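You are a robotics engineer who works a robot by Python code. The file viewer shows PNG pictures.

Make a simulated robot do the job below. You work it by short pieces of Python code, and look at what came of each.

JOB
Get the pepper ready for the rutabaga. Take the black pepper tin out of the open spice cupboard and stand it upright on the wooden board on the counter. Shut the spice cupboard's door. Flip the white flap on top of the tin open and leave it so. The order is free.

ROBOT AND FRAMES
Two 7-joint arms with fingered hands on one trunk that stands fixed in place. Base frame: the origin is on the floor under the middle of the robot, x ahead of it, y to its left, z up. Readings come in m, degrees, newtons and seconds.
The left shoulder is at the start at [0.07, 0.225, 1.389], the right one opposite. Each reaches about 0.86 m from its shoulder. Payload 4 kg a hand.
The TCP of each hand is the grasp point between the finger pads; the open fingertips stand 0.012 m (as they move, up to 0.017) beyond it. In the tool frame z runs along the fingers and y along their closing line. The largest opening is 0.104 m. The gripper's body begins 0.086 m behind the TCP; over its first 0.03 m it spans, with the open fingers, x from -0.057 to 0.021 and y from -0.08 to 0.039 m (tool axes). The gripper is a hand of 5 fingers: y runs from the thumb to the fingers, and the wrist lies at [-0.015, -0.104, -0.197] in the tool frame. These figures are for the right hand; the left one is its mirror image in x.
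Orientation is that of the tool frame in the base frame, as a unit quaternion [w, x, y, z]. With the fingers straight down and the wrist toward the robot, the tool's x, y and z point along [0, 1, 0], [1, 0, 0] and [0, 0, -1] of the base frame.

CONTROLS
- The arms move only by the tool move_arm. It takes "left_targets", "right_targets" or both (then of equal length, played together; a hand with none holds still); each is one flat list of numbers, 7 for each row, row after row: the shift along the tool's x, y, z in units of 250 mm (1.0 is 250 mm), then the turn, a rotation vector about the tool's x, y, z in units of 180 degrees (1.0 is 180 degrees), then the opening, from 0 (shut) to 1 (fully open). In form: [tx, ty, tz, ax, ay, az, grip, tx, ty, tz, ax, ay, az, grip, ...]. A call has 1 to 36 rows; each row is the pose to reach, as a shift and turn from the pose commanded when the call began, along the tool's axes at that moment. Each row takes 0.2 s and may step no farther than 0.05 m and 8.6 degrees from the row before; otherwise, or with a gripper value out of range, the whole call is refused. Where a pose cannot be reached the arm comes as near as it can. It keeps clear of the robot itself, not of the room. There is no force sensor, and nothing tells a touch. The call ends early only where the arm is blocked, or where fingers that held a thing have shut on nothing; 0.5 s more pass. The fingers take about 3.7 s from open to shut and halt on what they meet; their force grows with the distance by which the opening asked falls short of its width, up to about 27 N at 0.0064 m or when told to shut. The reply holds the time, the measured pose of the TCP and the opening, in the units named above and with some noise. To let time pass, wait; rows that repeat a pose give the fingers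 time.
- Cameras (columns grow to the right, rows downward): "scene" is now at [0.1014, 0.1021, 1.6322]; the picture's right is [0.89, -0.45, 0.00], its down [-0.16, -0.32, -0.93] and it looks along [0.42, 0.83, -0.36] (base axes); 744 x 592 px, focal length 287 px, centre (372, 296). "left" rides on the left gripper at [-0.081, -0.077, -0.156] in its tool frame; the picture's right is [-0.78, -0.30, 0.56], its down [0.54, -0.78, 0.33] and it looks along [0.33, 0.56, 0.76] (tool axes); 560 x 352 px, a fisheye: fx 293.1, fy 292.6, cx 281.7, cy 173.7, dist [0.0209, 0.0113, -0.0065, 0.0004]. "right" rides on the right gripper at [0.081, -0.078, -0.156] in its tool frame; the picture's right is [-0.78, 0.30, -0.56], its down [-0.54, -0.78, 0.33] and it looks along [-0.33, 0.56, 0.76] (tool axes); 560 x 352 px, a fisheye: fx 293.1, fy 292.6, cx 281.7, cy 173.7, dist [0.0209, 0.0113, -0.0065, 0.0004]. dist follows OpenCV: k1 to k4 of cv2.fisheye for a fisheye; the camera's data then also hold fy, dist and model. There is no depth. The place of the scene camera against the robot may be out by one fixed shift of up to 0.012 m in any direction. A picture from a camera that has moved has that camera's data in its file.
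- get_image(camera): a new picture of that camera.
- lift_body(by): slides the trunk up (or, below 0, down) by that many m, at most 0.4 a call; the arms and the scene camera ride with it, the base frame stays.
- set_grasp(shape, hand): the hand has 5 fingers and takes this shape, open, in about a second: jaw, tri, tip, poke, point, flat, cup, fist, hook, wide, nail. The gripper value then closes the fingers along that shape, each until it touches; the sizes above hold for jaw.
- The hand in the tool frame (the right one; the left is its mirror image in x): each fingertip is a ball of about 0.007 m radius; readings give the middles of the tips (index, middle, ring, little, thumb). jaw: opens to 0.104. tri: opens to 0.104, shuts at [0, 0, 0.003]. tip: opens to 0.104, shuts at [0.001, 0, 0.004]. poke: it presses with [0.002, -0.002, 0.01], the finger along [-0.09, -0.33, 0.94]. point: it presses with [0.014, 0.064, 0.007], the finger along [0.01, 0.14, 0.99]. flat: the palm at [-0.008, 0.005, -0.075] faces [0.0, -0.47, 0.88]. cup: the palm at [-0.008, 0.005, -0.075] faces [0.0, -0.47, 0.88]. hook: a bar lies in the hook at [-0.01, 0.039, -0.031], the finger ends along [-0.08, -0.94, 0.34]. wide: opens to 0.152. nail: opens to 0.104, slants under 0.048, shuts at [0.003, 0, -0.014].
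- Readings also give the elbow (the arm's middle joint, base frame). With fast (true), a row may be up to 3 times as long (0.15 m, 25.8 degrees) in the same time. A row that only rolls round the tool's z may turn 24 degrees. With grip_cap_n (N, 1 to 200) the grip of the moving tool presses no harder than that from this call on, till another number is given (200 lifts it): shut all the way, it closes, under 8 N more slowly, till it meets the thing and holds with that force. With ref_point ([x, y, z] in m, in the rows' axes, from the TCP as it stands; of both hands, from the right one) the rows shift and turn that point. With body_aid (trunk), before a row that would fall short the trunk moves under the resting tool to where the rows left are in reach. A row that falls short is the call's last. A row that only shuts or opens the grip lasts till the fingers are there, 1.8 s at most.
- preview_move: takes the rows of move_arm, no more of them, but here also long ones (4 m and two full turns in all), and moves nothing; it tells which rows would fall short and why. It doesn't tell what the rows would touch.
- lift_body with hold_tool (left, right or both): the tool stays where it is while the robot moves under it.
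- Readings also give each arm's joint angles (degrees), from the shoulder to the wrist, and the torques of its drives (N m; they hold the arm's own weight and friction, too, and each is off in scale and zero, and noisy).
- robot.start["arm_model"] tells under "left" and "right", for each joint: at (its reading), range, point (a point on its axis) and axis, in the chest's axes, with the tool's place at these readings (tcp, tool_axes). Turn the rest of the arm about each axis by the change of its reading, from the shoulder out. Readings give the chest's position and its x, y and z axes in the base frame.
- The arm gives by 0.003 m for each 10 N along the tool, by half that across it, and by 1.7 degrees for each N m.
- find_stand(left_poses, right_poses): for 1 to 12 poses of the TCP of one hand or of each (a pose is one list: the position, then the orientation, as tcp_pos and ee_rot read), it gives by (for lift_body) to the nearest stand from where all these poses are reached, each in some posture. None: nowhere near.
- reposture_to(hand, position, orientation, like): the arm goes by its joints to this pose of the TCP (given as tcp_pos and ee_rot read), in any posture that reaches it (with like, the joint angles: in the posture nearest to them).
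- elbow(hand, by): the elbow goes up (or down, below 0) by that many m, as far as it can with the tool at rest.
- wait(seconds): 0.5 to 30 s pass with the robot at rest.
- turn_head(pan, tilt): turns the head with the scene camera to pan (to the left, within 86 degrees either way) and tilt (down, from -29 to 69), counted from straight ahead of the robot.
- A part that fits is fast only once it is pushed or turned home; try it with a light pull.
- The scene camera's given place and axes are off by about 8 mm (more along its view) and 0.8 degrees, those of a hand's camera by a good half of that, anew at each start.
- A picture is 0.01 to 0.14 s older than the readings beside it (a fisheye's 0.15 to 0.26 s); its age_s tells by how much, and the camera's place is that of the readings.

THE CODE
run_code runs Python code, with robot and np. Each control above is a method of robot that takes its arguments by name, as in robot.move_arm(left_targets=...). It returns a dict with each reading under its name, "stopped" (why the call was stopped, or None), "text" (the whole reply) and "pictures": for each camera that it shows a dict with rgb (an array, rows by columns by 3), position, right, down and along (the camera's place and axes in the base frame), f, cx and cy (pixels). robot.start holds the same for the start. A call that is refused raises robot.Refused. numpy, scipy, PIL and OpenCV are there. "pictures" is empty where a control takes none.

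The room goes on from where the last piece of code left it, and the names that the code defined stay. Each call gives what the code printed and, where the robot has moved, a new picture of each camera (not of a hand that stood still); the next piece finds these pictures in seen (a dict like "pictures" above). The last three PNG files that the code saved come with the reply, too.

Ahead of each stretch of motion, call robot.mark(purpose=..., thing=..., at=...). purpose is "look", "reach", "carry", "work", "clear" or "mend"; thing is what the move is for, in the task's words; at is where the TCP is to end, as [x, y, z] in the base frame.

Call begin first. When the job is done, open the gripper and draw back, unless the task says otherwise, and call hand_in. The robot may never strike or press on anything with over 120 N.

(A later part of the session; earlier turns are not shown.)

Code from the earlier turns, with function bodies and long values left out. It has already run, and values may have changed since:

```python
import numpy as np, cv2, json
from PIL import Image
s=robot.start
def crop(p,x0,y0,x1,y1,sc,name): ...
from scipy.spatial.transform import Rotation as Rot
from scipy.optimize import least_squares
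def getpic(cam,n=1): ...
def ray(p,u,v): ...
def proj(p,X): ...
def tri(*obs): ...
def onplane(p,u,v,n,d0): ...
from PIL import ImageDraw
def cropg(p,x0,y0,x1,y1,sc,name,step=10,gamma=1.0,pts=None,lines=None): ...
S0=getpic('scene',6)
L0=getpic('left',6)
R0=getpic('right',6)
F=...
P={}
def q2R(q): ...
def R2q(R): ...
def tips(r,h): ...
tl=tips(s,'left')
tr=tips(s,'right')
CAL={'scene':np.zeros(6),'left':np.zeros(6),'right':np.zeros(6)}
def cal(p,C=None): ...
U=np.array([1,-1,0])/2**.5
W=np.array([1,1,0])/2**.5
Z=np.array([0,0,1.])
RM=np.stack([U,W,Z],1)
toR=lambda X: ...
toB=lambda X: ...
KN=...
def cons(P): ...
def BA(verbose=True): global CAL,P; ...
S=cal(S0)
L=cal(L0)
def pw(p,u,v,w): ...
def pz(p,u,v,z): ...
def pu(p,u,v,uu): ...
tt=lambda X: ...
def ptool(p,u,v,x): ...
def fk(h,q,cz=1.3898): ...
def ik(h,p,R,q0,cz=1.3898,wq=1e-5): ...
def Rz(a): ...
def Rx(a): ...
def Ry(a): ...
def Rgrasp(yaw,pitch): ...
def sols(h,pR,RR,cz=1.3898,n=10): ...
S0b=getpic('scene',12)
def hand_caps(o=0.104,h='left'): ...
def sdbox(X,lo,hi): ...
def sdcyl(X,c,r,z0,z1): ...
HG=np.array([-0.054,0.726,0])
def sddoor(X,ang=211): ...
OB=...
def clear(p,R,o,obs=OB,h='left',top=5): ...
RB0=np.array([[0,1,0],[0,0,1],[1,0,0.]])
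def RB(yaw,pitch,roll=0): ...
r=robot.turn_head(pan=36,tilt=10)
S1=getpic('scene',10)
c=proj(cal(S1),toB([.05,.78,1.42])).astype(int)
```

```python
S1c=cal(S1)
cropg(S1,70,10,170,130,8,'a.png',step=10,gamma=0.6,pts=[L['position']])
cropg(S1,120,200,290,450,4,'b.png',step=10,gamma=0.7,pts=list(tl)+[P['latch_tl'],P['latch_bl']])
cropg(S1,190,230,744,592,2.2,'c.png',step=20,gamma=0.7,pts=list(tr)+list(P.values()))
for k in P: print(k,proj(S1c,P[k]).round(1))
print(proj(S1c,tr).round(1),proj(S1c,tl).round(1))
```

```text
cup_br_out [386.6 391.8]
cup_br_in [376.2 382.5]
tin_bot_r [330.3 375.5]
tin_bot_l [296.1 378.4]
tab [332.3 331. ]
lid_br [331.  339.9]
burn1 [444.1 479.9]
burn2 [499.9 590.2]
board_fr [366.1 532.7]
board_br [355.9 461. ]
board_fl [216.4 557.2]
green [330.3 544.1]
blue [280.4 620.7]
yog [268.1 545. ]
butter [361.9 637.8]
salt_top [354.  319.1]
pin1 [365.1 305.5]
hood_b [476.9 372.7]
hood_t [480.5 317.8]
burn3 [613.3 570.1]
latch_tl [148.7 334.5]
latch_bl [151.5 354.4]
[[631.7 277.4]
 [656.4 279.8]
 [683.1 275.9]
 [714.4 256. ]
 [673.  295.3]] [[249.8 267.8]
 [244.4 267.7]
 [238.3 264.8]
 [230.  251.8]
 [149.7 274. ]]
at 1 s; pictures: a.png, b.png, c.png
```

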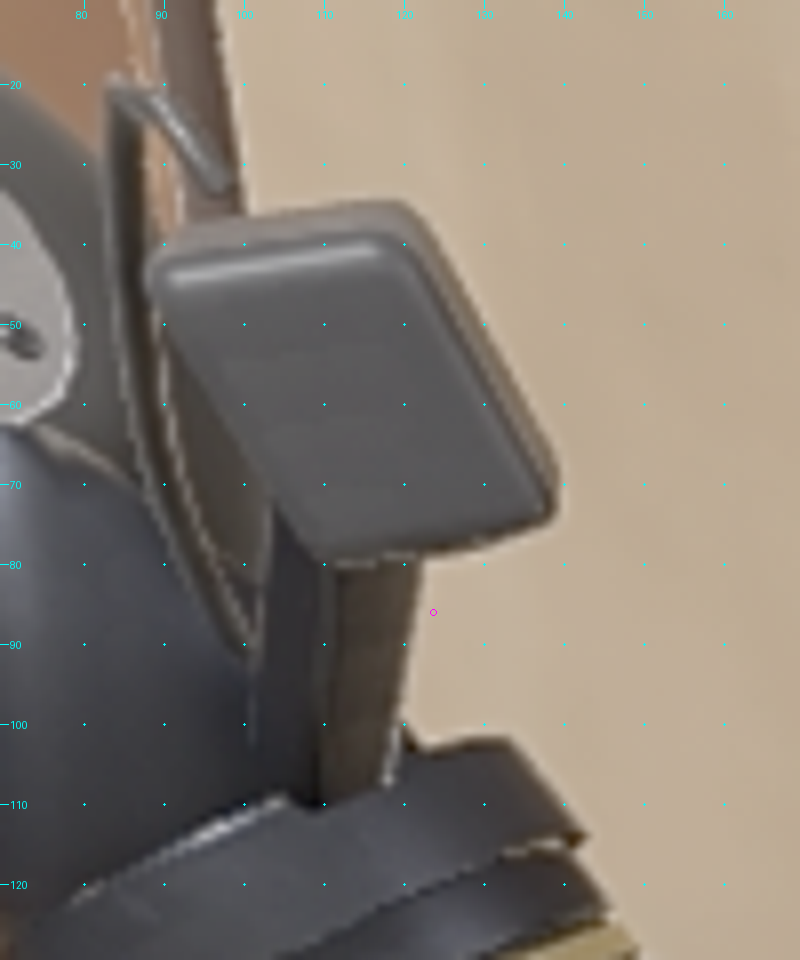

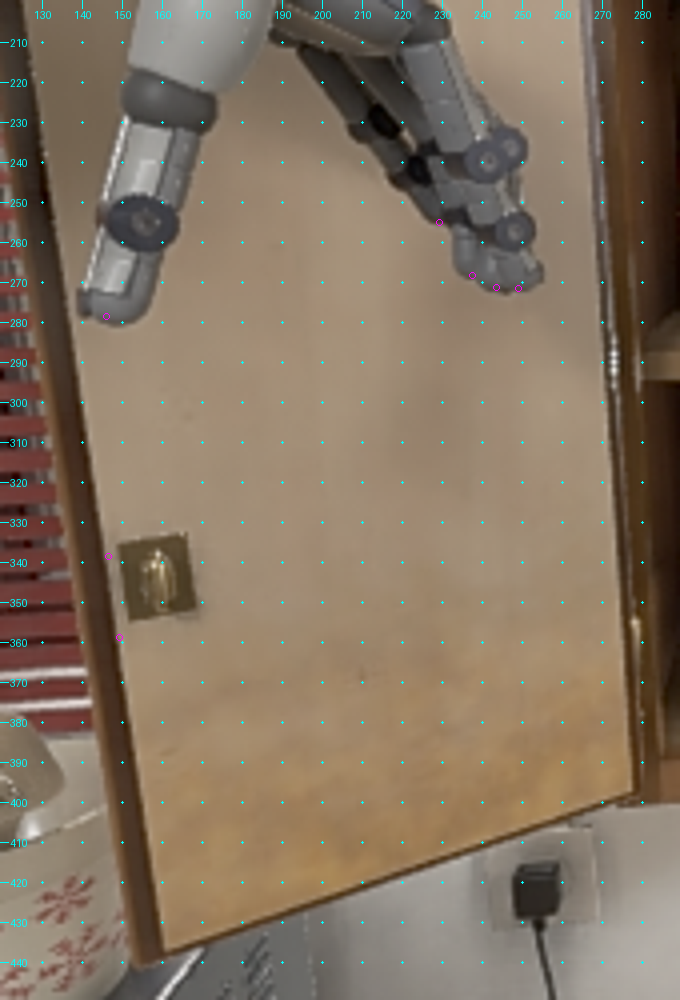

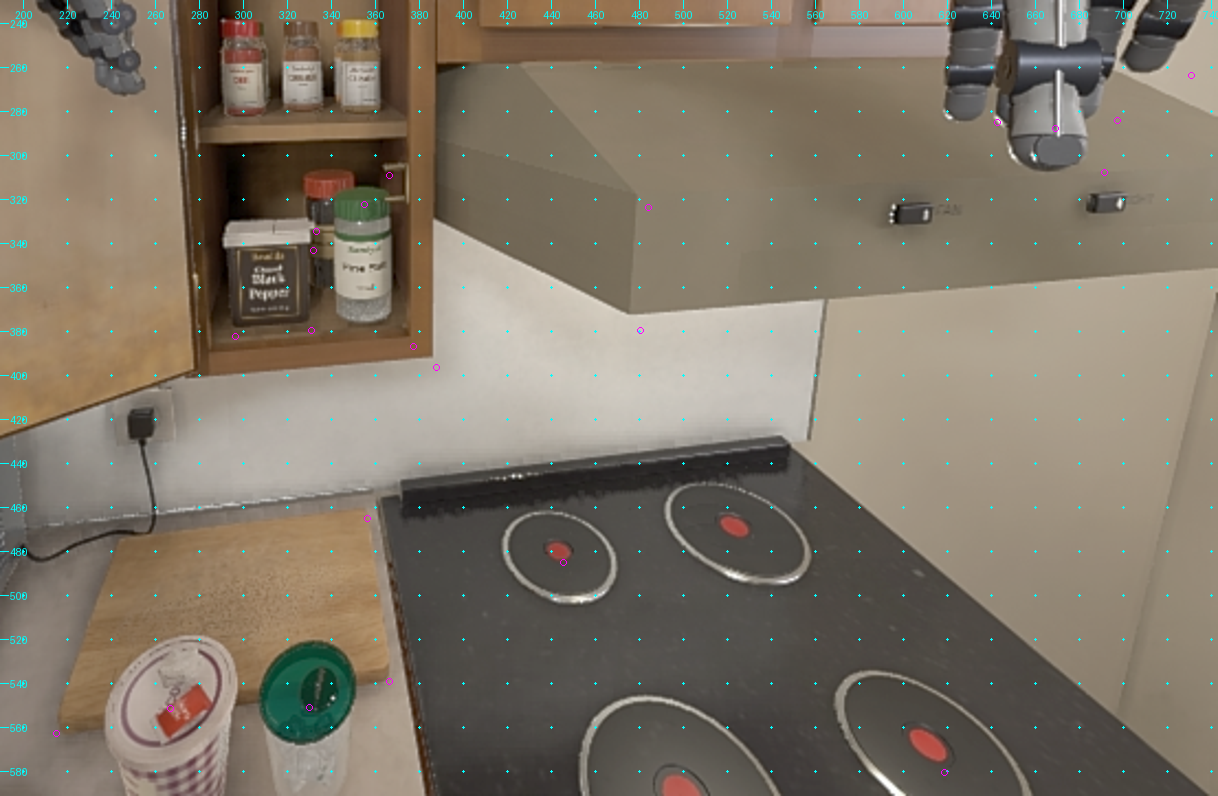

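```python
for k,uv in dict(cup_br_out=(386.3,391.7),cup_br_in=(376,382.3),tin_bot_r=(330,375.7),tin_bot_l=(295.6,378.4),tab=(332.3,331.3),lid_br=(330.7,339.8),burn1=(443.5,479.7),board_br=(355.3,461),hood_b=(475.5,372.3),hood_t=(478.7,317.5),burn3=(611.3,568),latch_tl=(149,335),latch_bl=(151.5,354.5),salt_top=(354,318.7)).items(): F[k].append((S1,*uv))
F['burn4']=[(S1,523.3,468.5),(L0,380,47.7)]
F['open_bl']=[(S1,284.5,389.5),(S0,435,320.5)]
F['door_f']=[(S1,160.5,437.3),(S0,339.3,334.6)]
KN+=[(S1,627.5,275.3,tr[0]),(S1,665,292.5,tr[4]),(S1,710,253,tr[3]),(S1,149.3,273.3,tl[4]),(S1,249.3,267,tl[0])]
CAL['shift']=np.zeros(6)
def cal(p,C=None):
    C=C or CAL; c=C[p['cam']]
    M=np.stack([p['right'],p['down'],p['along']],1)
    M2=M@Rot.from_rotvec(c[3:]).as_matrix()
    q=dict(p);q['position']=p['position']+M@c[:3]+(C['shift'][:3] if p['cam']=='scene' else 0);q['right'],q['down'],q['along']=M2.T
    return q
def BA(verbose=True):
    global CAL,P
    ks=list(F);cams=list(CAL);n=6*len(cams)
    x0=np.concatenate([CAL[c] for c in cams]+[tri(*[(cal(p),u,v) for p,u,v in F[k]])[0] for k in ks])
    sig={'scene':[.006,.006,.01,.012,.012,.012],'left':[.003,.003,.005,.007,.007,.007],'right':[.003,.003,.005,.007,.007,.007],'shift':[.005]*3+[1]*3}
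    def f(x):
        C={c:x[6*i:6*i+6] for i,c in enumerate(cams)};Q={k:x[n+3*i:n+3+3*i] for i,k in enumerate(ks)}
        cache={}
        def g(p):
            if id(p) not in cache: cache[id(p)]=cal(p,C)
            return cache[id(p)]
        o=[]
        for k in ks:
            for p,u,v in F[k]: o+=list((proj(g(p),Q[k])-[u,v])/0.7)
        for p,u,v,X in KN: o+=list((proj(g(p),X)-[u,v])/1.5)
        for c in cams:o+=list(C[c]/sig[c])
        return np.array(o+cons(Q))
    res=least_squares(f,x0,loss='soft_l1',x_scale=.01)
    x=res.x;CAL={c:x[6*i:6*i+6] for i,c in enumerate(cams)};P={k:x[n+3*i:n+3+3*i] for i,k in enumerate(ks)}
    if verbose:
        for c in cams:print(c,(CAL[c][:3]*1000).round(1),np.degrees(CAL[c][3:]).round(2))
        for k in ks:print(k,toR(P[k]).round(4),[round(float(np.linalg.norm(proj(cal(p),P[k])-[u,v])),1) for p,u,v in F[k]])
        print([round(float(np.linalg.norm(proj(cal(p),X)-[u,v])),1) for p,u,v,X in KN])
BA()
S=cal(S0);L=cal(L0);S1c=cal(S1);Rc=cal(R0)
def boxlines(c,M,lo,hi):
    V=[c+M@np.array([x,y,z]) for x in(lo[0],hi[0]) for y in(lo[1],hi[1]) for z in(lo[2],hi[2])]
    return [(V[i],V[j]) for i in range(8) for j in range(i+1,8) if bin(i^j).count('1')==1]
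ln=[]
for c in(L0,R0): ln+=boxlines(c['position'],np.stack([c['right'],c['down'],c['along']],1),[-.012,-.012,-.024],[.012,.012,-.002])
cropg(S1c,70,10,170,130,7,'a.png',step=10,gamma=0.6,pts=[L['position']],lines=ln[:12])
cropg(S1c,480,0,744,120,4,'b.png',step=20,gamma=0.6,pts=[Rc['position']],lines=ln[12:])
```

```text
scene [ 3.3  2.9 -7.6] [-0.11  0.34  0.33]
left [-1.7  1.4  1.9] [-0.08  0.52 -0.41]
right [6.  2.9 6.4] [-0.05 -0.26  0.33]
shift [-4.4 -0.8 -3.7] [ 0.  0. -0.]
cup_br_out [0.182  0.7362 1.315 ] [0.3, 0.4, 0.3, 0.2]
cup_br_in [0.1582 0.7386 1.3389] [0.1, 0.6, 0.5, 0.2]
tin_bot_r [0.0555 0.7814 1.3437] [0.7, 0.5, 0.2]
tin_bot_l [-0.0231  0.7796  1.3438] [0.1, 0.2, 0.2]
tab [0.064  0.793  1.4488] [0.2, 0.0, 0.2]
lid_br [0.0597 0.7736 1.4343] [0.1, 0.1, 0.1]
burn1 [0.3978 0.8761 0.9211] [0.4, 0.5, 0.1]
burn2 [0.397  0.5806 0.9216] [0.3, 0.2, 0.5]
board_fr [0.1316 0.7386 0.9354] [0.1, 0.8, 0.7]
board_br [0.132  0.9846 0.9352] [0.2, 0.4, 0.3, 0.3]
board_fl [-0.219   0.7385  0.936 ] [0.8, 0.7]
green [0.0431 0.6634 1.0109] [0.3, 0.1, 0.4]
blue [-0.0487  0.566   0.9826] [0.0, 0.0]
yog [-0.084   0.6632  1.0349] [0.1, 0.1]
butter [0.0969 0.5526 0.9243] [0.2, 0.2, 0.5]
salt_top [0.1152 0.7932 1.4757] [0.5, 0.1, 0.5]
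pin1 [0.1363 0.753  1.5158] [0.3, 0.3]
hood_b [0.2715 0.5129 1.4581] [0.1, 0.1, 0.2]
hood_t [0.271  0.512  1.5434] [0.3, 0.1, 0.4]
burn3 [0.673  0.5762 0.9217] [1.9, 0.9, 0.1]
latch_tl [-0.2154  0.6061  1.5152] [0.6, 0.2, 0.2]
latch_bl [-0.2157  0.6062  1.4836] [0.2, 0.2, 0.2]
burn4 [0.6698 0.8714 0.9241] [0.5, 0.8]
open_bl [-0.0422  0.7326  1.3423] [0.1, 0.2]
door_f [-0.2214  0.6073  1.3415] [0.2, 0.2]
[1.1, 0.4, 1.5, 1.1, 0.5, 0.7, 0.5, 1.2, 1.2, 0.7, 0.8, 0.7, 1.2, 0.7, 1.1, 1.8, 0.4, 0.3]
at 1 s; pictures: a.png, b.png
```

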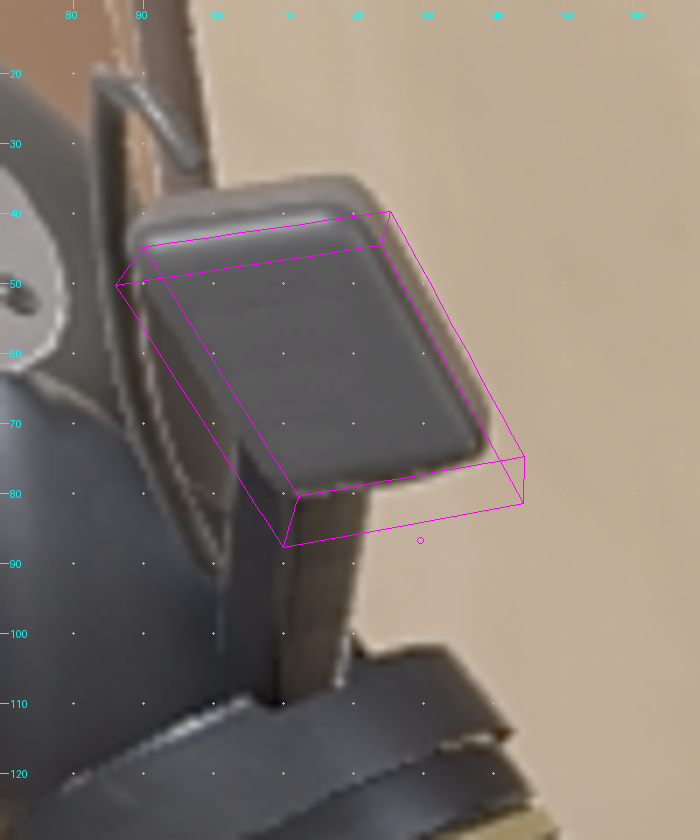

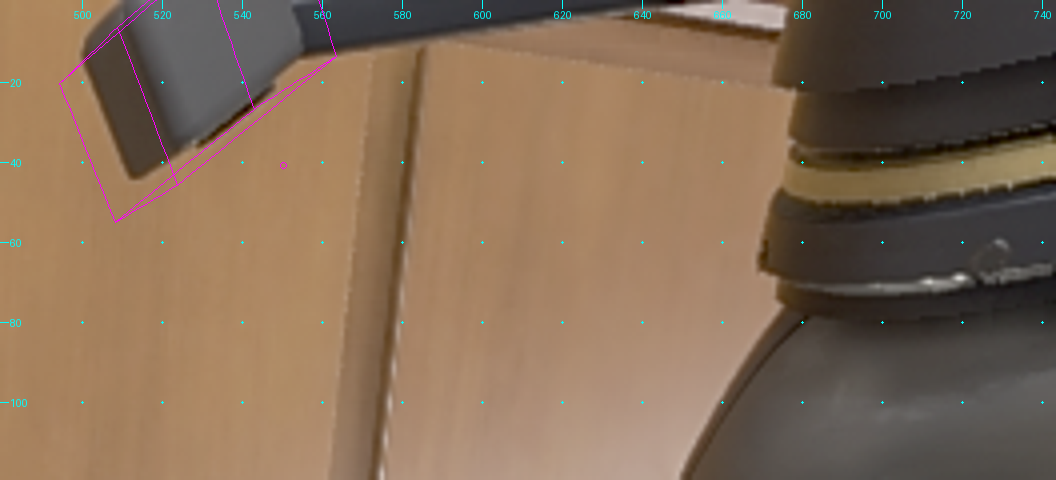

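```python
def rect(p,O,A,B,ar,br,res=0.0004,gamma=0.6,step=0.01):
    a=np.arange(ar[0],ar[1],res);b=np.arange(br[1],br[0],-res)
    aa,bb=np.meshgrid(a,b);X=O+aa.reshape(-1,1)*A+bb.reshape(-1,1)*B
    uv=proj(p,X).reshape(*aa.shape,2).astype(np.float32)
    im=cv2.remap(p['rgb'],uv[...,0],uv[...,1],cv2.INTER_CUBIC)
    im=Image.fromarray((255*(im/255.)**gamma).astype(np.uint8));d=ImageDraw.Draw(im)
    for x in np.arange(np.ceil(ar[0]/step),ar[1]/step)*step:
        d.text(((x-ar[0])/res-8,2),'%d'%round(x*100),fill=(0,255,255))
        for y in np.arange(np.ceil(br[0]/step),br[1]/step)*step:
            X_,Y_=(x-ar[0])/res,(br[1]-y)/res;d.ellipse([X_-1,Y_-1,X_+1,Y_+1],fill=(0,255,255));d.text((2,Y_-5),'%d'%round(y*100),fill=(0,255,255))
    return im
def hcat(ims,name):
    Wd=sum(i.width for i in ims);H=max(i.height for i in ims);o=Image.new('RGB',(Wd,H));x=0
    for i in ims:o.paste(i,(x,0));x+=i.width
    o.save(name)
hcat([rect(p,W*.779,U,Z,(-.07,.11),(1.32,1.48),res=.0003) for p in(S,S1c)],'a.png')
hcat([rect(p,Z*1.449,U,W,(-.04,.09),(.74,.85),res=.0003) for p in(S,S1c,L)],'b.png')
hcat([rect(p,Z*1.342,U,W,(-.08,.19),(.72,1.06),res=.0006,step=.02,gamma=.5) for p in(S,S1c,L)],'c.png')
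```

```text
at 1 s; pictures: a.png, b.png, c.png
```

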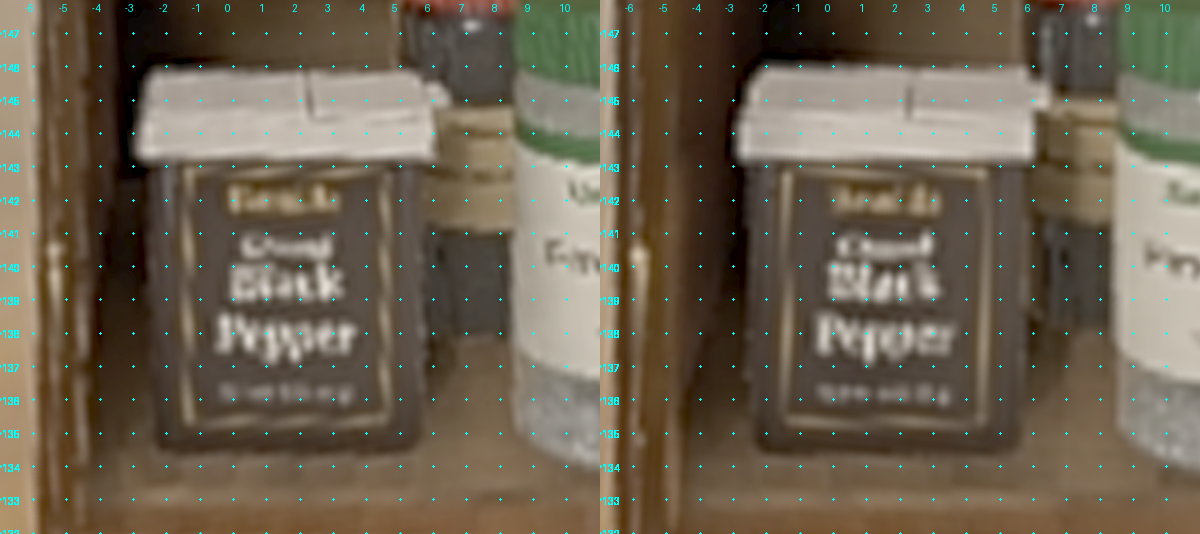

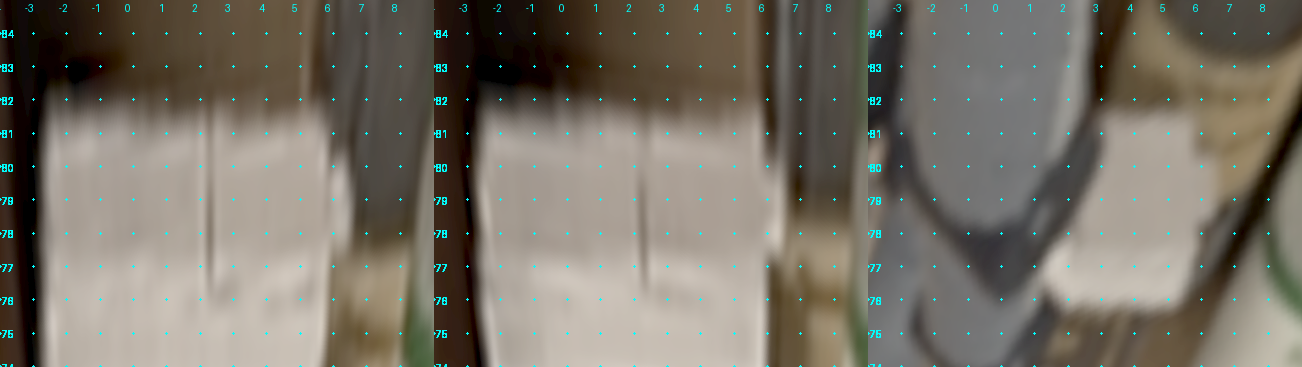

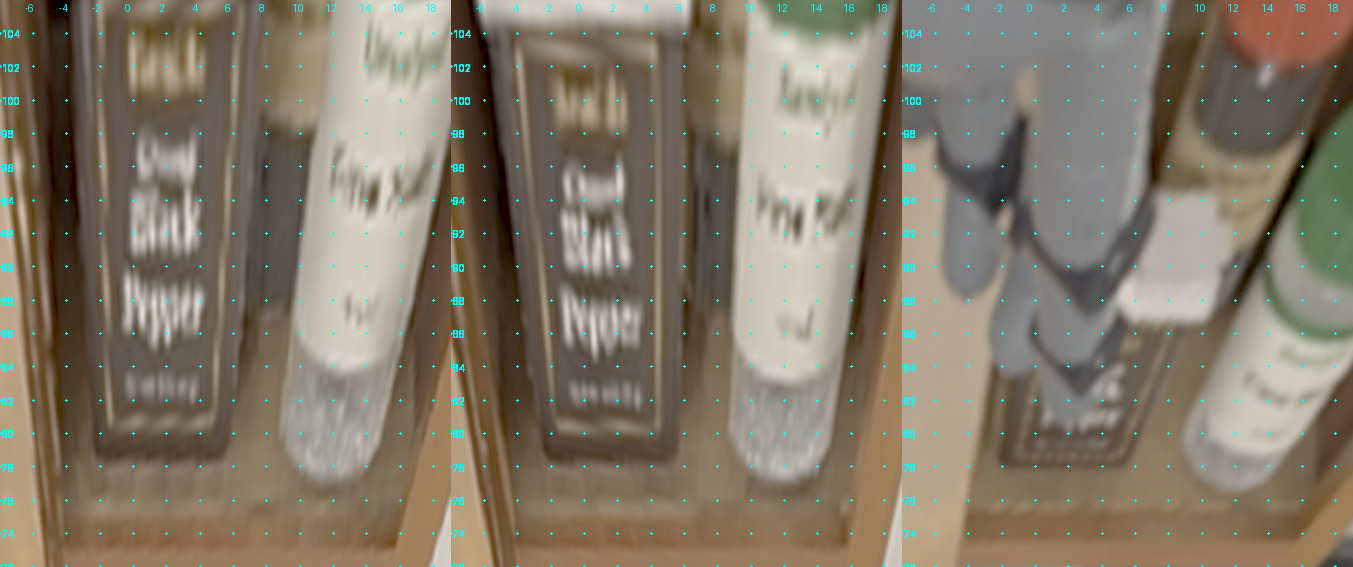

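```python
_hc=hand_caps
def hand_caps(o=0.104,h='left'):
    H=_hc(o,'left');t=np.linspace(0,1,5)[:,None]
    H['cam']=(np.array([-.086,-.086,-.168])*(1-t)+t*np.array([-.01,-.078,-.16]),np.array([.019,.008,.008,.008,.008]))
    if h=='right':H={k:(X*[-1,1,1],r) for k,(X,r) in H.items()}
    return H
def rbox(X,lo,hi,r):
    c=(np.array(lo)+hi)/2;hh=(np.array(hi)-lo)/2;q=np.abs(X-c)[:,:2]-(hh[:2]-r)
    a=np.linalg.norm(np.maximum(q,0),axis=1)+np.minimum(q.max(1),0)-r;b=np.abs(X[:,2]-c[2])-hh[2]
    return np.hypot(np.maximum(a,0),np.maximum(b,0))+np.minimum(np.maximum(a,b),0)
OB['tin']=lambda X:rbox(X,[-.0245,.776,1.344],[.0575,.814,1.435],.003)
OB['lid']=lambda X:rbox(X,[-.027,.774,1.434],[.060,.816,1.449],.003)
OB['salt']=lambda X:sdcyl(X,[.116,.794],.029,1.344,1.476)
OB['floor']=lambda X:sdbox(X,[-.066,.736,1.315],[.181,1.04,1.344])
for pitch in(18,22,26):
  for roll in(0,6,12):
    best=None
    for yaw in(-3,0,3):
        R=RB(yaw,pitch,roll)
        for o in(.094,.098):
            H=hand_caps(o);dep=min((H[k][0][-1]@R.T)[1] for k in('thumb','index','middle'))
            for u in np.arange(.014,.021,.001):
              for zz in(1.37,1.376):
                p=np.array([u,.776+.012-dep,zz]);c=clear(p,R,o,top=4)
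                if best is None or c[0][0]>best[0][0][0]:best=(c,o,p,yaw,(H['cam'][0][0]@R.T)[2]+zz-1.344-.019)
    print(pitch,roll,'yaw',best[3],best[1],best[2],'camh %.3f'%best[4],[(round(a*1000,1),b,c) for a,b,c in best[0]])
print('pot handle',toR(tri((S,334,463),(L,380,316))[0]))
print('pot rim',[pz(S,*uv,1.03).round(3) for uv in[(325,450),(290,422),(310,480),(270,428)]])
print('oven',[pz(S1c,*uv,.92).round(3) for uv in[(200,480),(145,585)]],toR(tri((S,311,368),(S1c,123,482))[0]),toR(tri((S,300,378),(S1c,105,513))[0]))
print('utensil pot',toR(tri((S,286,275),(S1c,81,369))[0]),toR(tri((S,303,325),(S1c,97,440))[0]))
cropg(S1c,0,330,260,592,4,'a.png',step=20,gamma=.7)
cropg(S,170,250,400,520,4,'b.png',step=20,gamma=.7)
```

```text
18 0 yaw 0 0.098 [0.018 0.787 1.37 ] camh -0.023 [(2.0, 'thumb', 'wallL'), (2.3, 'thumb', 'tin'), (3.1, 'thumb', 'frameL'), (3.5, 'middle', 'salt')]
18 6 yaw 0 0.094 [0.016 0.787 1.37 ] camh -0.014 [(2.0, 'index', 'tin'), (2.2, 'thumb', 'wallL'), (2.4, 'thumb', 'tin'), (2.9, 'thumb', 'frameL')]
18 12 yaw 0 0.098 [0.017 0.787 1.376] camh 0.002 [(1.4, 'ring', 'salt'), (1.4, 'thumb', 'tin'), (2.1, 'thumb', 'wallL'), (2.3, 'little', 'salt')]
22 0 yaw 0 0.098 [0.018  0.7875 1.37  ] camh -0.010 [(1.9, 'little', 'tin'), (2.0, 'thumb', 'wallL'), (2.1, 'thumb', 'tin'), (3.0, 'middle', 'salt')]
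22 6 yaw 0 0.094 [0.016  0.7875 1.37  ] camh -0.001 [(2.0, 'index', 'tin'), (2.1, 'thumb', 'tin'), (2.2, 'thumb', 'wallL'), (3.2, 'little', 'tin')]
22 12 yaw 3 0.098 [0.016  0.7889 1.376 ] camh 0.014 [(1.2, 'middle', 'salt'), (1.2, 'index', 'tin'), (1.2, 'little', 'salt'), (1.2, 'ring', 'salt')]
26 0 yaw 0 0.098 [0.019  0.7879 1.37  ] camh 0.003 [(0.0, 'little', 'tin'), (0.2, 'little', 'lid'), (0.9, 'thumb', 'tin'), (1.6, 'middle', 'salt')]
26 6 yaw 0 0.098 [0.017  0.7879 1.37  ] camh 0.012 [(1.2, 'thumb', 'wallL'), (1.7, 'thumb', 'tin'), (2.1, 'middle', 'salt'), (3.1, 'ring', 'salt')]
26 12 yaw 0 0.098 [0.016  0.7879 1.376 ] camh 0.027 [(1.1, 'thumb', 'wallL'), (1.2, 'thumb', 'tin'), (1.9, 'ring', 'salt'), (1.9, 'little', 'salt')]
pot handle [-0.2434  0.5845  0.9961]
pot rim [array([-0.265,  0.586,  1.03 ]), array([-0.395,  0.636,  1.03 ]), array([-0.262,  0.507,  1.03 ]), array([-0.434,  0.603,  1.03 ])]
oven [array([-0.359,  1.003,  0.92 ]), array([-0.358,  0.716,  0.92 ])] [-0.3079  0.6323  1.2358] [-0.3785  0.6809  1.1455]
utensil pot [-0.5127  0.8618  1.3684] [-0.2709  0.5549  1.3815]
at 1 s; pictures: a.png, b.png
```

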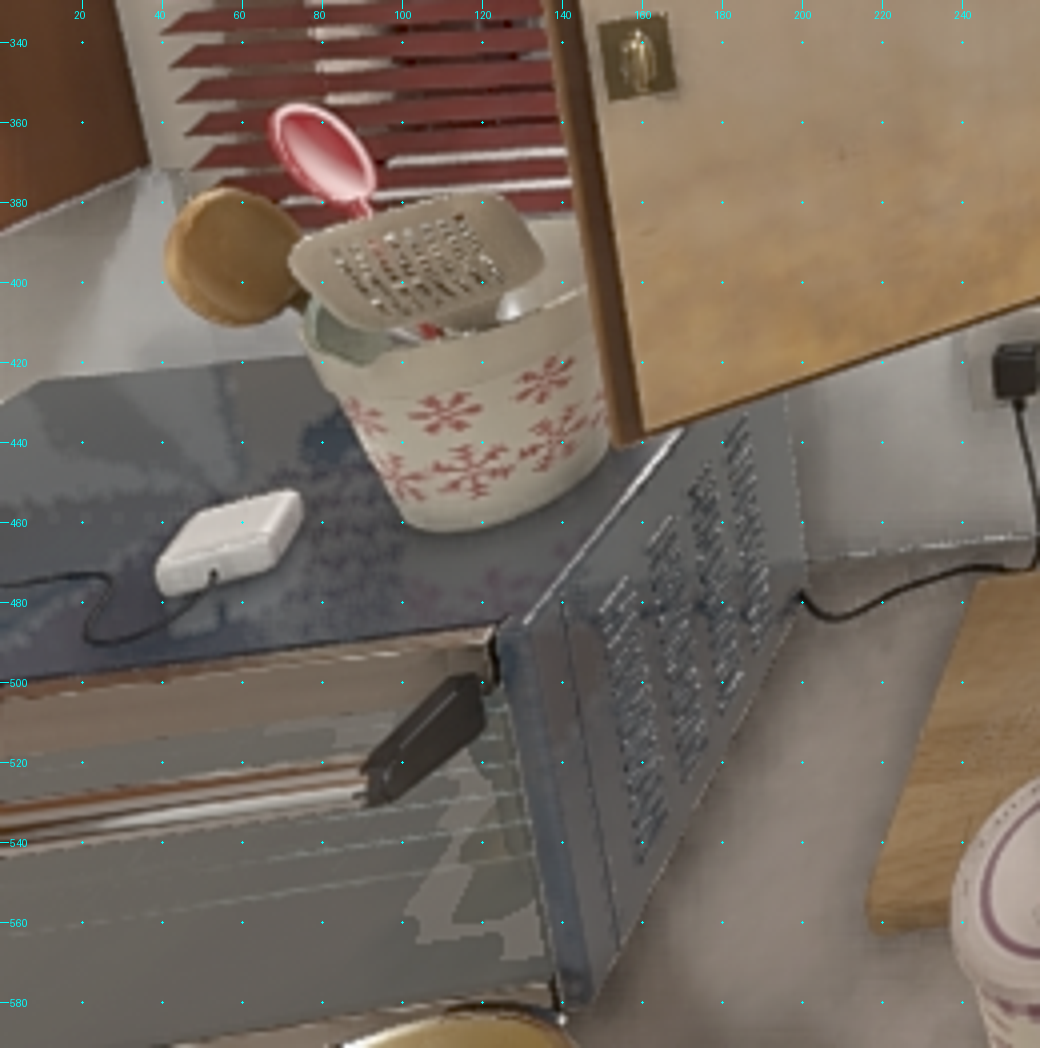

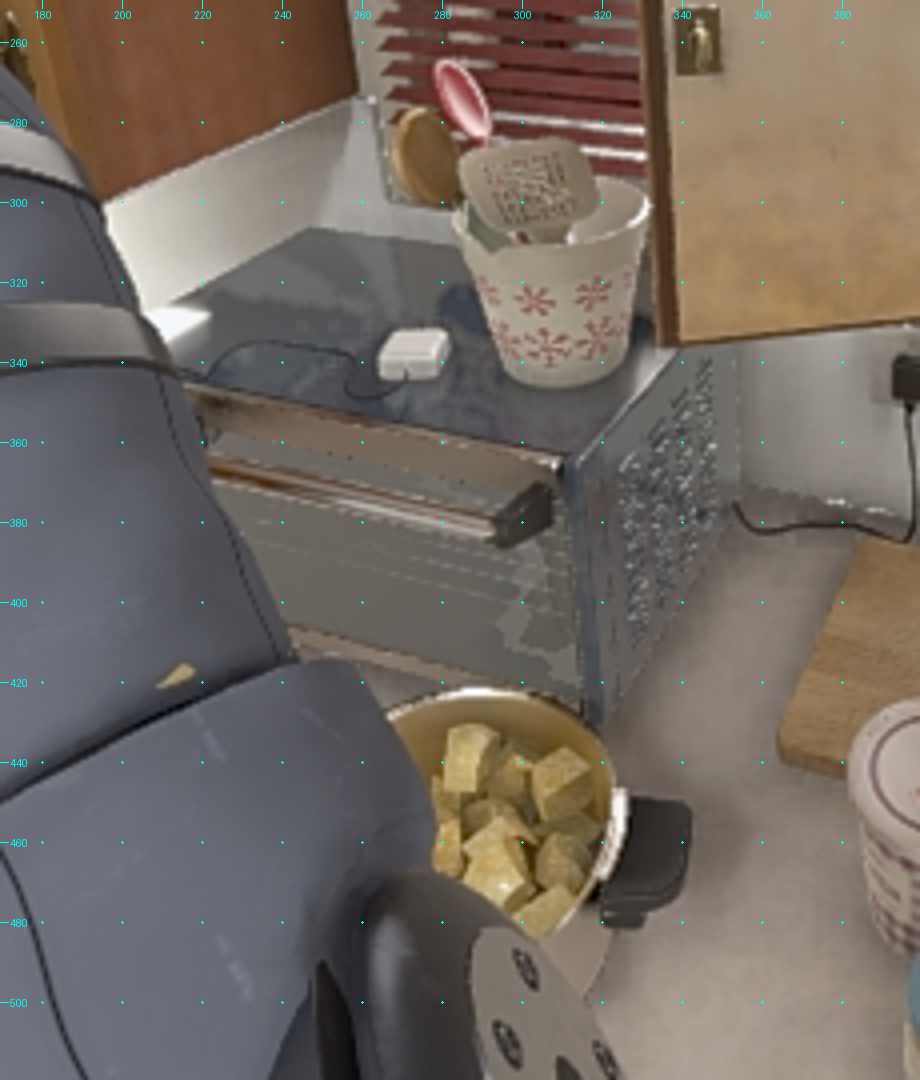

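```python
from scipy.interpolate import PchipInterpolator, CubicSpline
from scipy.spatial.transform import RotationSpline, Slerp
last=r
CMD={h:(toR(s[h+'_tcp_pos']),RM.T@q2R(s[h+'_ee_rot']),1.0) for h in('left','right')}
def meas(h,r=None):
    r=r or last;return toR(r[h+'_tcp_pos']),RM.T@q2R(r[h+'_ee_rot'])
def path(h,wps,v=0.035,om=6.5,n=None,lin=False,ease=True,start=None):
    wps=[start or CMD[h]]+list(wps)
    ps=np.array([w[0] for w in wps],float);Rs=Rot.from_matrix([w[1] for w in wps]);gs=np.array([w[2] for w in wps],float)
    d=[max(np.linalg.norm(ps[i+1]-ps[i])/v,np.degrees((Rs[i+1]*Rs[i].inv()).magnitude())/om,.3) for i in range(len(ps)-1)]
    t=np.concatenate([[0],np.cumsum(d)])
    if n is None:n=int(np.ceil(t[-1]+(2 if ease else 0)))
    wt=np.ones(n)
    if ease and n>=5: wt[0]=wt[-1]=.3;wt[1]=wt[-2]=.7
    tt_=np.clip(np.cumsum(wt)/wt.sum()*t[-1],0,t[-1])
    if lin or len(ps)==2: pp=np.stack([np.interp(tt_,t,ps[:,i]) for i in range(3)],1)
    else: pp=PchipInterpolator(t,ps)(tt_)
    RR=Slerp(t,Rs)(tt_).as_matrix()
    return [(a,b,float(c)) for a,b,c in zip(pp,RR,np.interp(tt_,t,gs))]
def rows(h,pth):
    p0,R0_,_=CMD[h];o=[]
    for p,R,g in pth: o+=list(R0_.T@(p-p0)/.25)+list(Rot.from_matrix(R0_.T@R).as_rotvec()/np.pi)+[min(1,max(0,g))]
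    return [float(x) for x in o]
def steps(h,pth):
    q=[CMD[h]]+pth
    return len(pth),round(max(np.linalg.norm(a[0]-b[0]) for a,b in zip(q,q[1:])),4),round(max(np.degrees(Rot.from_matrix(a[1].T@b[1]).magnitude()) for a,b in zip(q,q[1:])),2)
def report(hs):
    print('t',last['time_s'],'stopped',last['stopped'],'chest',last['chest position'])
    for h in hs:
        p,R=meas(h);print(h,'tcp',p.round(4),'err mm',((p-CMD[h][0])*1000).round(1),'deg',np.degrees(Rot.from_matrix(R@CMD[h][1].T).as_rotvec()).round(2),'open',last[h+'_opening'],'\n q',last[h+'_joint angles'],'tq',last[h+'_joint torques'],'elbow',toR(last[h+'_elbow']).round(3),'\n tips',last[h+'_fingertips'])
def go(left=None,right=None,**kw):
    global last
    a={};hs=[]
    for h,p in(('left',left),('right',right)):
        if p:a[h+'_targets']=rows(h,p);hs.append(h)
    last=robot.move_arm(**a,**kw)
    for h,p in(('left',left),('right',right)):
        if p:CMD[h]=p[-1]
    report(hs)
    if last['stopped']:print(last['text'])
    return last
def prev(left=None,right=None):
    a={h+'_targets':rows(h,p) for h,p in(('left',left),('right',right)) if p}
    print(robot.preview_move(**a)['text'])
def sim(h,pth,q=None,cz=None,every=3):
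    q=np.array(q if q is not None else last[h+'_joint angles'],float);cz=cz or last['chest position'][2]
    for i,(p,R,g) in enumerate(pth):
        q,e=ik(h,toB(p),RM@R,q,cz,wq=1e-4)
        if i%every==0 or i==len(pth)-1 or e>.003:
            J=fk(h,q,cz)[2];print(i,q.round(0),'e%.3f'%e,'elb',toR(J[3]).round(2),'wr',toR(J[5]).round(3))
    return q
def mark(pu_,th,p): robot.mark(purpose=pu_,thing=th,at=[float(x) for x in toB(p)])
RG=RB(0,25,7);PG=np.array([.0165,.789,1.372]);G96=.096/.104
PRE=np.array([.026,.695,1.385])
p1=path('left',[(np.array([-.005,.61,1.46]),Slerp([0,1],Rot.from_matrix([CMD['left'][1],RG]))(.7).as_matrix(),.95),(PRE,RG,G96)])
print(steps('left',p1));q=sim('left',p1)
print(min(clear(p,R,g*.104,top=1)[0] for p,R,g in p1))
p2=path('left',[(PG,RG,G96)],start=p1[-1]);q=sim('left',p2,q)
prev(left=p1+p2)
```

```text
(15, np.float64(0.032), np.float64(6.16))
0 [ 27. 129.  18.  85. 127. -97.   5.] e0.000 elb [-0.34  0.33  1.59] wr [-0.179  0.468  1.812]
3 [ 30. 124.  17. 100. 118. -88.   1.] e0.000 elb [-0.36  0.35  1.56] wr [-0.139  0.449  1.758]
6 [ 32. 117.  13. 114. 104. -79.  -5.] e0.000 elb [-0.36  0.37  1.53] wr [-0.105  0.446  1.687]
9 [ 35. 108.   3. 125.  86. -71. -12.] e0.000 elb [-0.36  0.4   1.49] wr [-0.081  0.458  1.609]
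12 [ 39. 104. -18. 127.  66. -54. -23.] e0.000 elb [-0.36  0.41  1.46] wr [-0.068  0.501  1.523]
14 [ 37. 103. -23. 125.  59. -47. -26.] e0.000 elb [-0.36  0.42  1.45] wr [-0.066  0.523  1.494]
(0.020147246096618544, 'thumb', 'door')
0 [ 37. 102. -23. 123.  59. -46. -28.] e0.000 elb [-0.35  0.42  1.45] wr [-0.067  0.532  1.493]
3 [ 35.  91. -19. 108.  63. -46. -45.] e0.000 elb [-0.33  0.45  1.4 ] wr [-0.074  0.607  1.482]
4 [ 35.  89. -18. 106.  63. -47. -48.] e0.000 elb [-0.33  0.46  1.39] wr [-0.075  0.617  1.481]
every row is in reach
left fingertips at the last pose, as now bent (base frame): [[0.609, 0.505, 1.359], [0.616, 0.509, 1.373], [0.621, 0.509, 1.39], [0.613, 0.502, 1.412], [0.528, 0.588, 1.379]]
at 1 s; pictures: scene
```

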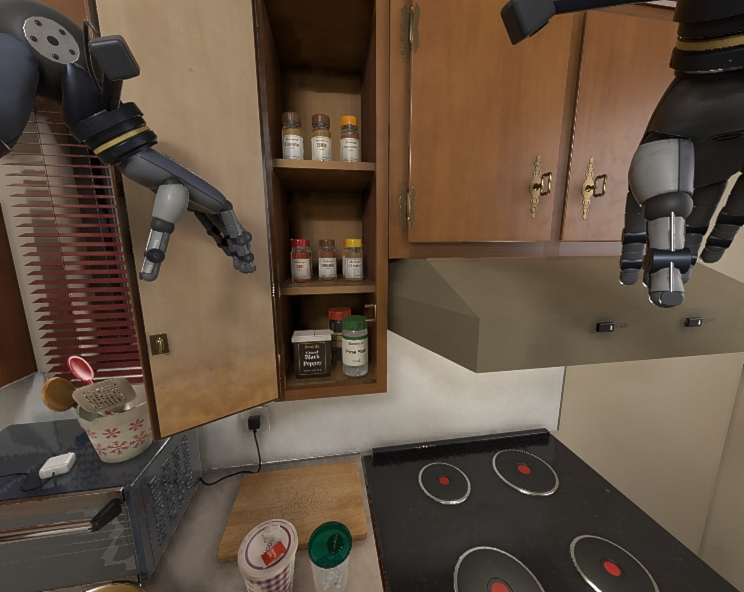

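```python
def doorclr(q,cz,ang=212):
    J=toR(fk('left',q,cz)[2]);X=np.linspace(J[3],J[5],20);return sddoor(X,ang).round(3)[[0,5,10,15,19]]
for dz in(-.15,-.22):
    st=(CMD['left'][0]+[0,0,dz],CMD['left'][1],1.)
    pa=path('left',[(np.array([-.02,.60,(st[0][2]+1.385)/2]),Slerp([0,1],Rot.from_matrix([st[1],RG]))(.65).as_matrix(),.95),(PRE,RG,G96)],start=st)
    cz=1.3898+dz;print('dz',dz)
    q=sim('left',pa+p2,cz=cz,every=6);print(doorclr(q,cz))
    PH=np.array([.02,.42,1.22]);RH=Rz(-20)@RG
    pb=path('left',[(PRE,RG,0),(PH,RH,0)],start=p2[-1]);q=sim('left',pb,q,cz,every=6)
    pc=path('left',[(np.array([-.05,.7,1.15]),RH,0),(np.array([-.06,.85,.965]),RH,0)],start=pb[-1]);q=sim('left',pc,q,cz,every=6)
```

```text
dz -0.15
0 [ 27. 129.  18.  84. 127. -97.   5.] e0.000 elb [-0.34  0.33  1.44] wr [-0.18   0.468  1.666]
6 [ 25. 126.  22. 100. 113. -82. -13.] e0.000 elb [-0.34  0.35  1.43] wr [-0.114  0.446  1.614]
12 [ 17. 116.  18. 109.  90. -59. -36.] e0.000 elb [-0.34  0.4   1.39] wr [-0.071  0.501  1.514]
18 [  1. 114.  19.  94.  92. -46. -54.] e0.000 elb [-0.31  0.43  1.38] wr [-0.074  0.607  1.482]
19 [ -0. 114.  20.  92.  93. -45. -56.] e0.000 elb [-0.31  0.43  1.38] wr [-0.075  0.617  1.481]
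[0.186 0.123 0.087 0.078 0.071]
0 [  1. 114.  20.  94.  92. -46. -54.] e0.000 elb [-0.31  0.43  1.38] wr [-0.074  0.606  1.484]
6 [ 33. 104.  13. 127.  87. -67. -37.] e0.000 elb [-0.36  0.41  1.32] wr [-0.086  0.433  1.473]
9 [ 41.  81.  22. 143.  87. -91. -33.] e0.008 elb [-0.31  0.47  1.22] wr [-0.105  0.363  1.426]
10 [ 41.  79.  24. 143.  92. -93. -34.] e0.036 elb [-0.3   0.48  1.21] wr [-0.112  0.362  1.427]
11 [ 40.  74.  28. 143.  97. -97. -36.] e0.066 elb [-0.29  0.48  1.19] wr [-0.121  0.365  1.424]
12 [  39.   69.   32.  143.   99. -101.  -38.] e0.088 elb [-0.27  0.49  1.17] wr [-0.13   0.371  1.418]
13 [  37.   67.   34.  143.  100. -103.  -40.] e0.097 elb [-0.27  0.49  1.15] wr [-0.135  0.375  1.413]
0 [  34.   62.   38.  143.   98. -106.  -43.] e0.090 elb [-0.25  0.49  1.13] wr [-0.142  0.384  1.403]
1 [  29.   55.   44.  143.   94. -109.  -51.] e0.074 elb [-0.24  0.48  1.09] wr [-0.153  0.4    1.382]
2 [  24.   48.   49.  143.   88. -110.  -60.] e0.051 elb [-0.22  0.46  1.05] wr [-0.162  0.415  1.355]
3 [  19.   43.   52.  143.   82. -110.  -68.] e0.026 elb [-0.21  0.44  1.03] wr [-0.166  0.425  1.332]
6 [  14.   36.   54.  132.   72. -103.  -88.] e0.000 elb [-0.21  0.41  0.99] wr [-0.182  0.491  1.292]
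12 [  15.   36.   47.   99.   66.  -86. -117.] e0.000 elb [-0.2   0.41  0.99] wr [-0.202  0.643  1.197]
17 [  19.   34.   44.   71.   67.  -74. -141.] e0.000 elb [-0.18  0.42  1.  ] wr [-0.205  0.719  1.074]
dz -0.22
0 [ 26. 129.  18.  83. 127. -97.   5.] e0.000 elb [-0.34  0.33  1.37] wr [-0.18   0.468  1.597]
6 [ 22. 128.  24.  95. 115. -83. -15.] e0.000 elb [-0.33  0.34  1.37] wr [-0.114  0.446  1.566]
12 [ 12. 123.  25.  99. 100. -61. -42.] e0.000 elb [-0.32  0.39  1.35] wr [-0.071  0.501  1.506]
18 [ -3. 121.  28.  83. 102. -51. -62.] e0.000 elb [-0.29  0.43  1.35] wr [-0.074  0.607  1.482]
19 [ -5. 121.  28.  81. 103. -50. -64.] e0.000 elb [-0.28  0.43  1.35] wr [-0.075  0.617  1.481]
[0.183 0.126 0.095 0.082 0.071]
0 [ -3. 121.  28.  83. 102. -51. -62.] e0.000 elb [-0.29  0.42  1.35] wr [-0.074  0.606  1.484]
6 [ 23. 115.  25. 115.  99. -65. -43.] e0.000 elb [-0.35  0.39  1.31] wr [-0.087  0.433  1.473]
11 [ 44.  94.  25. 143. 103. -82. -30.] e0.019 elb [-0.35  0.43  1.21] wr [-0.118  0.323  1.383]
12 [ 46.  92.  25. 143. 106. -84. -31.] e0.041 elb [-0.34  0.44  1.2 ] wr [-0.124  0.322  1.383]
13 [ 47.  91.  25. 143. 108. -85. -32.] e0.051 elb [-0.34  0.44  1.19] wr [-0.126  0.323  1.382]
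0 [ 47.  85.  26. 143. 105. -91. -33.] e0.046 elb [-0.32  0.46  1.17] wr [-0.131  0.333  1.376]
1 [ 42.  74.  33. 143.  99. -99. -38.] e0.035 elb [-0.29  0.48  1.12] wr [-0.141  0.354  1.361]
2 [  35.   64.   40.  143.   93. -106.  -46.] e0.017 elb [-0.26  0.49  1.07] wr [-0.151  0.377  1.339]
6 [  23.   49.   48.  128.   77. -105.  -77.] e0.000 elb [-0.23  0.46  0.99] wr [-0.182  0.491  1.292]
12 [  20.   44.   44.   99.   69.  -89. -108.] e0.000 elb [-0.22  0.44  0.96] wr [-0.202  0.643  1.197]
17 [  21.   40.   41.   76.   68.  -77. -131.] e0.000 elb [-0.19  0.44  0.95] wr [-0.205  0.719  1.074]
at 1 s; pictures: none, as the robot has not moved
```

```python
mark('reach','black pepper tin',PG)
go(left=p1)
def snap(cam,n=6):
    p=getpic(cam,n);p['cam']=cam;return p
S2=snap('scene');L2=snap('left');r2=last
print(doorclr(np.array(last['left_joint angles']),last['chest position'][2]))
tinl=boxlines(np.zeros(3),RM,[-.0245,.776,1.344],[.0575,.814,1.435])+boxlines(np.zeros(3),RM,[-.027,.774,1.434],[.060,.816,1.449])
cropg(cal(L2),140,0,440,352,3,'a.png',step=20,gamma=.7,pts=tips(last,'left'),lines=tinl)
cropg(cal(S2),180,280,400,450,5,'b.png',step=20,gamma=.7,pts=tips(last,'left'))
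```

```text
t 4.9 stopped None chest [0.0004, -0.0001, 1.3895]
left tcp [0.0253 0.6935 1.3854] err mm [-0.7 -1.5  0.4] deg [-0.06 -0.02  0.15] open 0.0929 
 q [40.1, 101.4, -24.2, 124.7, 59.3, -48.7, -27.2] tq [4.62, 11.78, 8.52, -1.24, -0.61, 0.53, 0.19] elbow [-0.354  0.423  1.446] 
 tips [[-0.006, 0.0555, 0.004], [0.011, 0.0562, 0.004], [0.0268, 0.0559, 0.0002], [0.0435, 0.0537, -0.0173], [-0.0002, -0.0563, 0.002]]
[0.22  0.162 0.132 0.143 0.158]
at 5 s; pictures: scene, left, a.png, b.png
```

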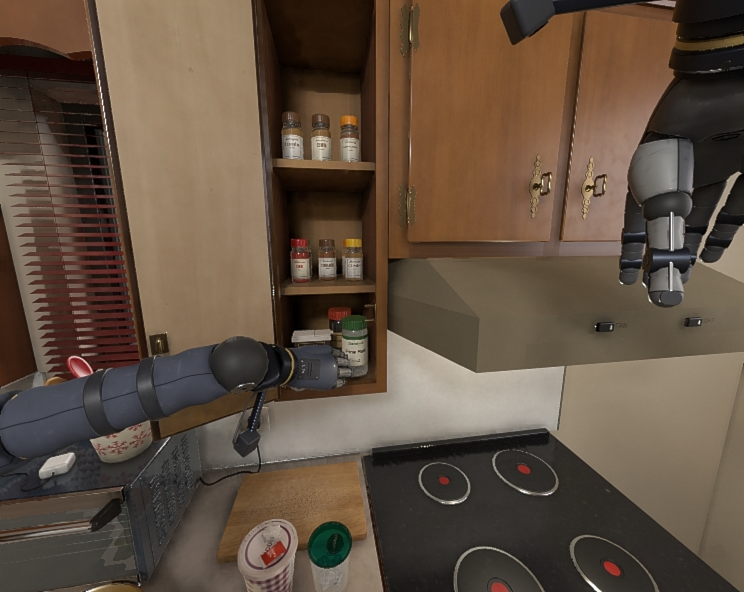

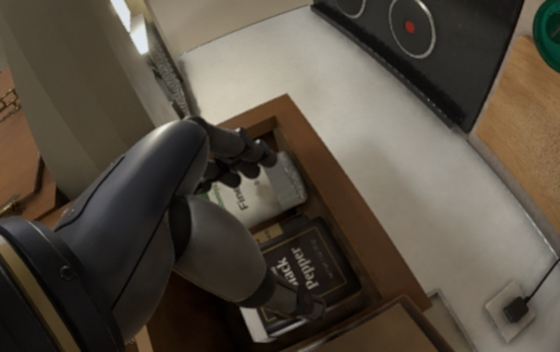

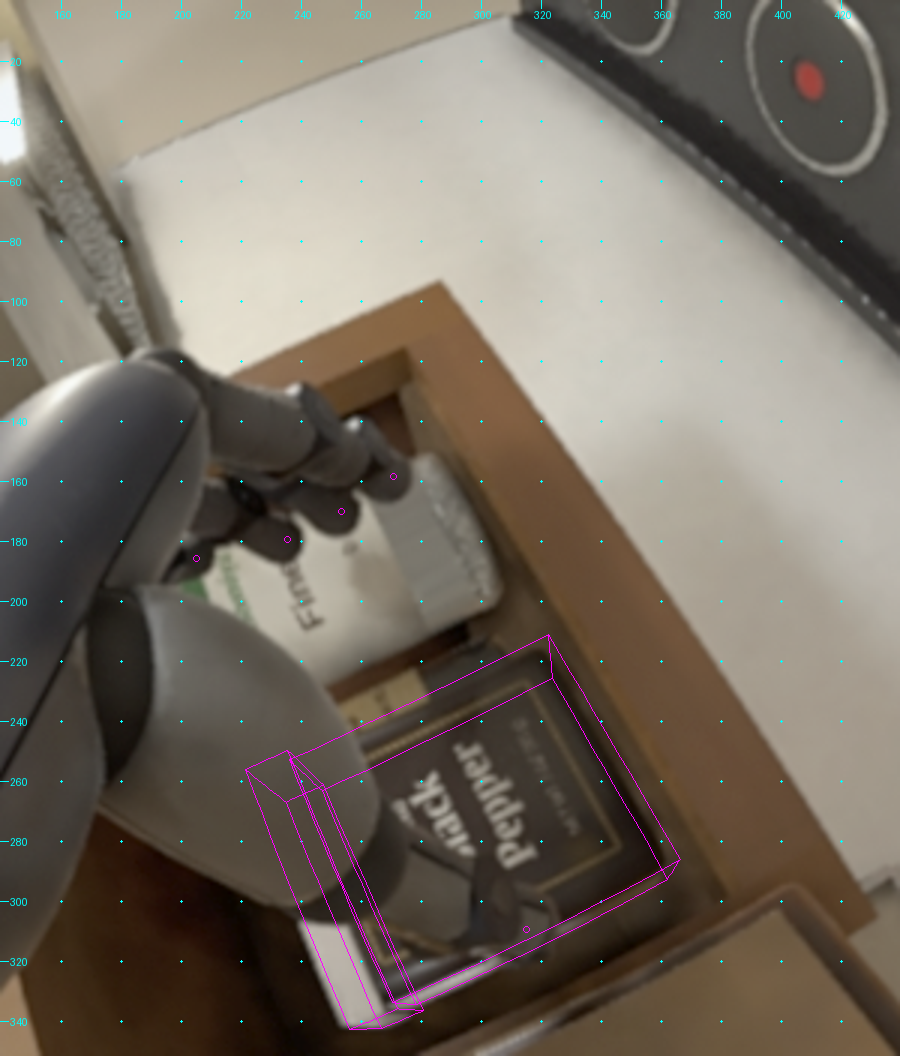

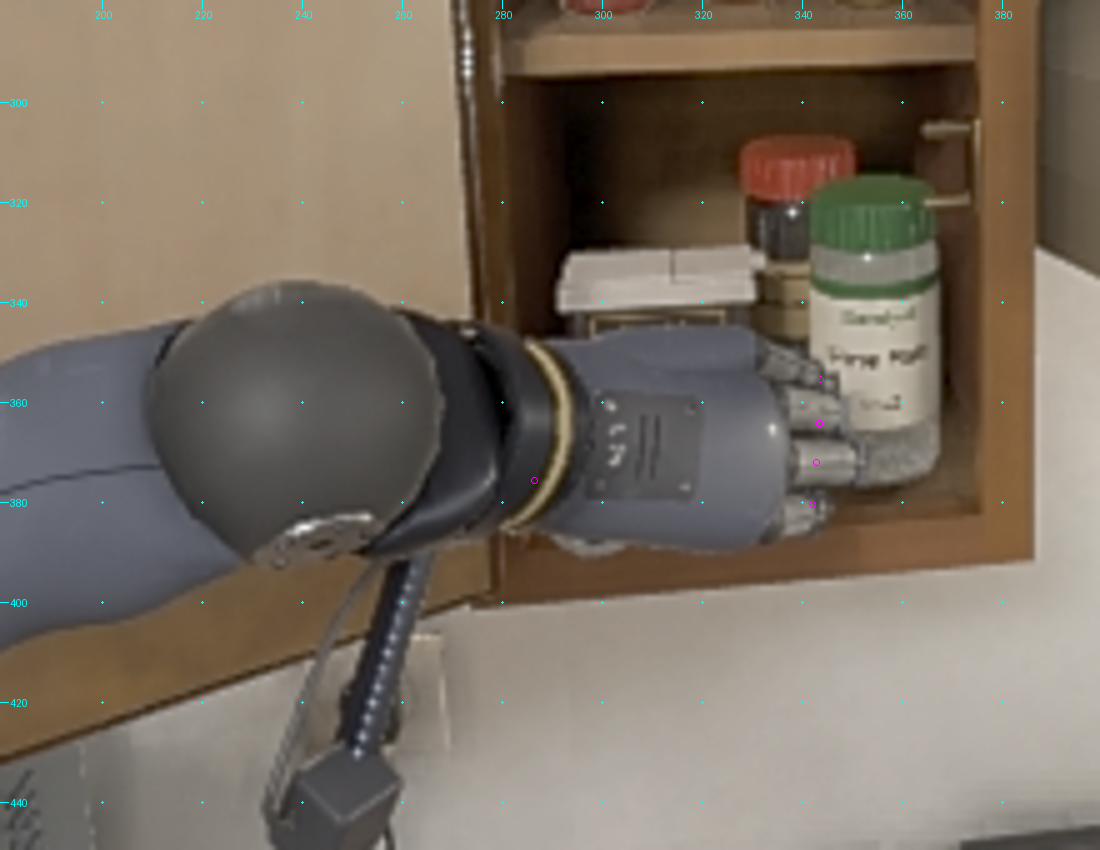

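```python
cropg(cal(L2),235,190,445,352,5.5,'a.png',step=10,gamma=.55)
cropg(cal(L2),250,80,330,220,7,'b.png',step=10,gamma=.55)
cropg(cal(L0),250,120,310,190,14,'c.png',step=5,gamma=.55)
```

```text
at 5 s; pictures: a.png, b.png, c.png
```

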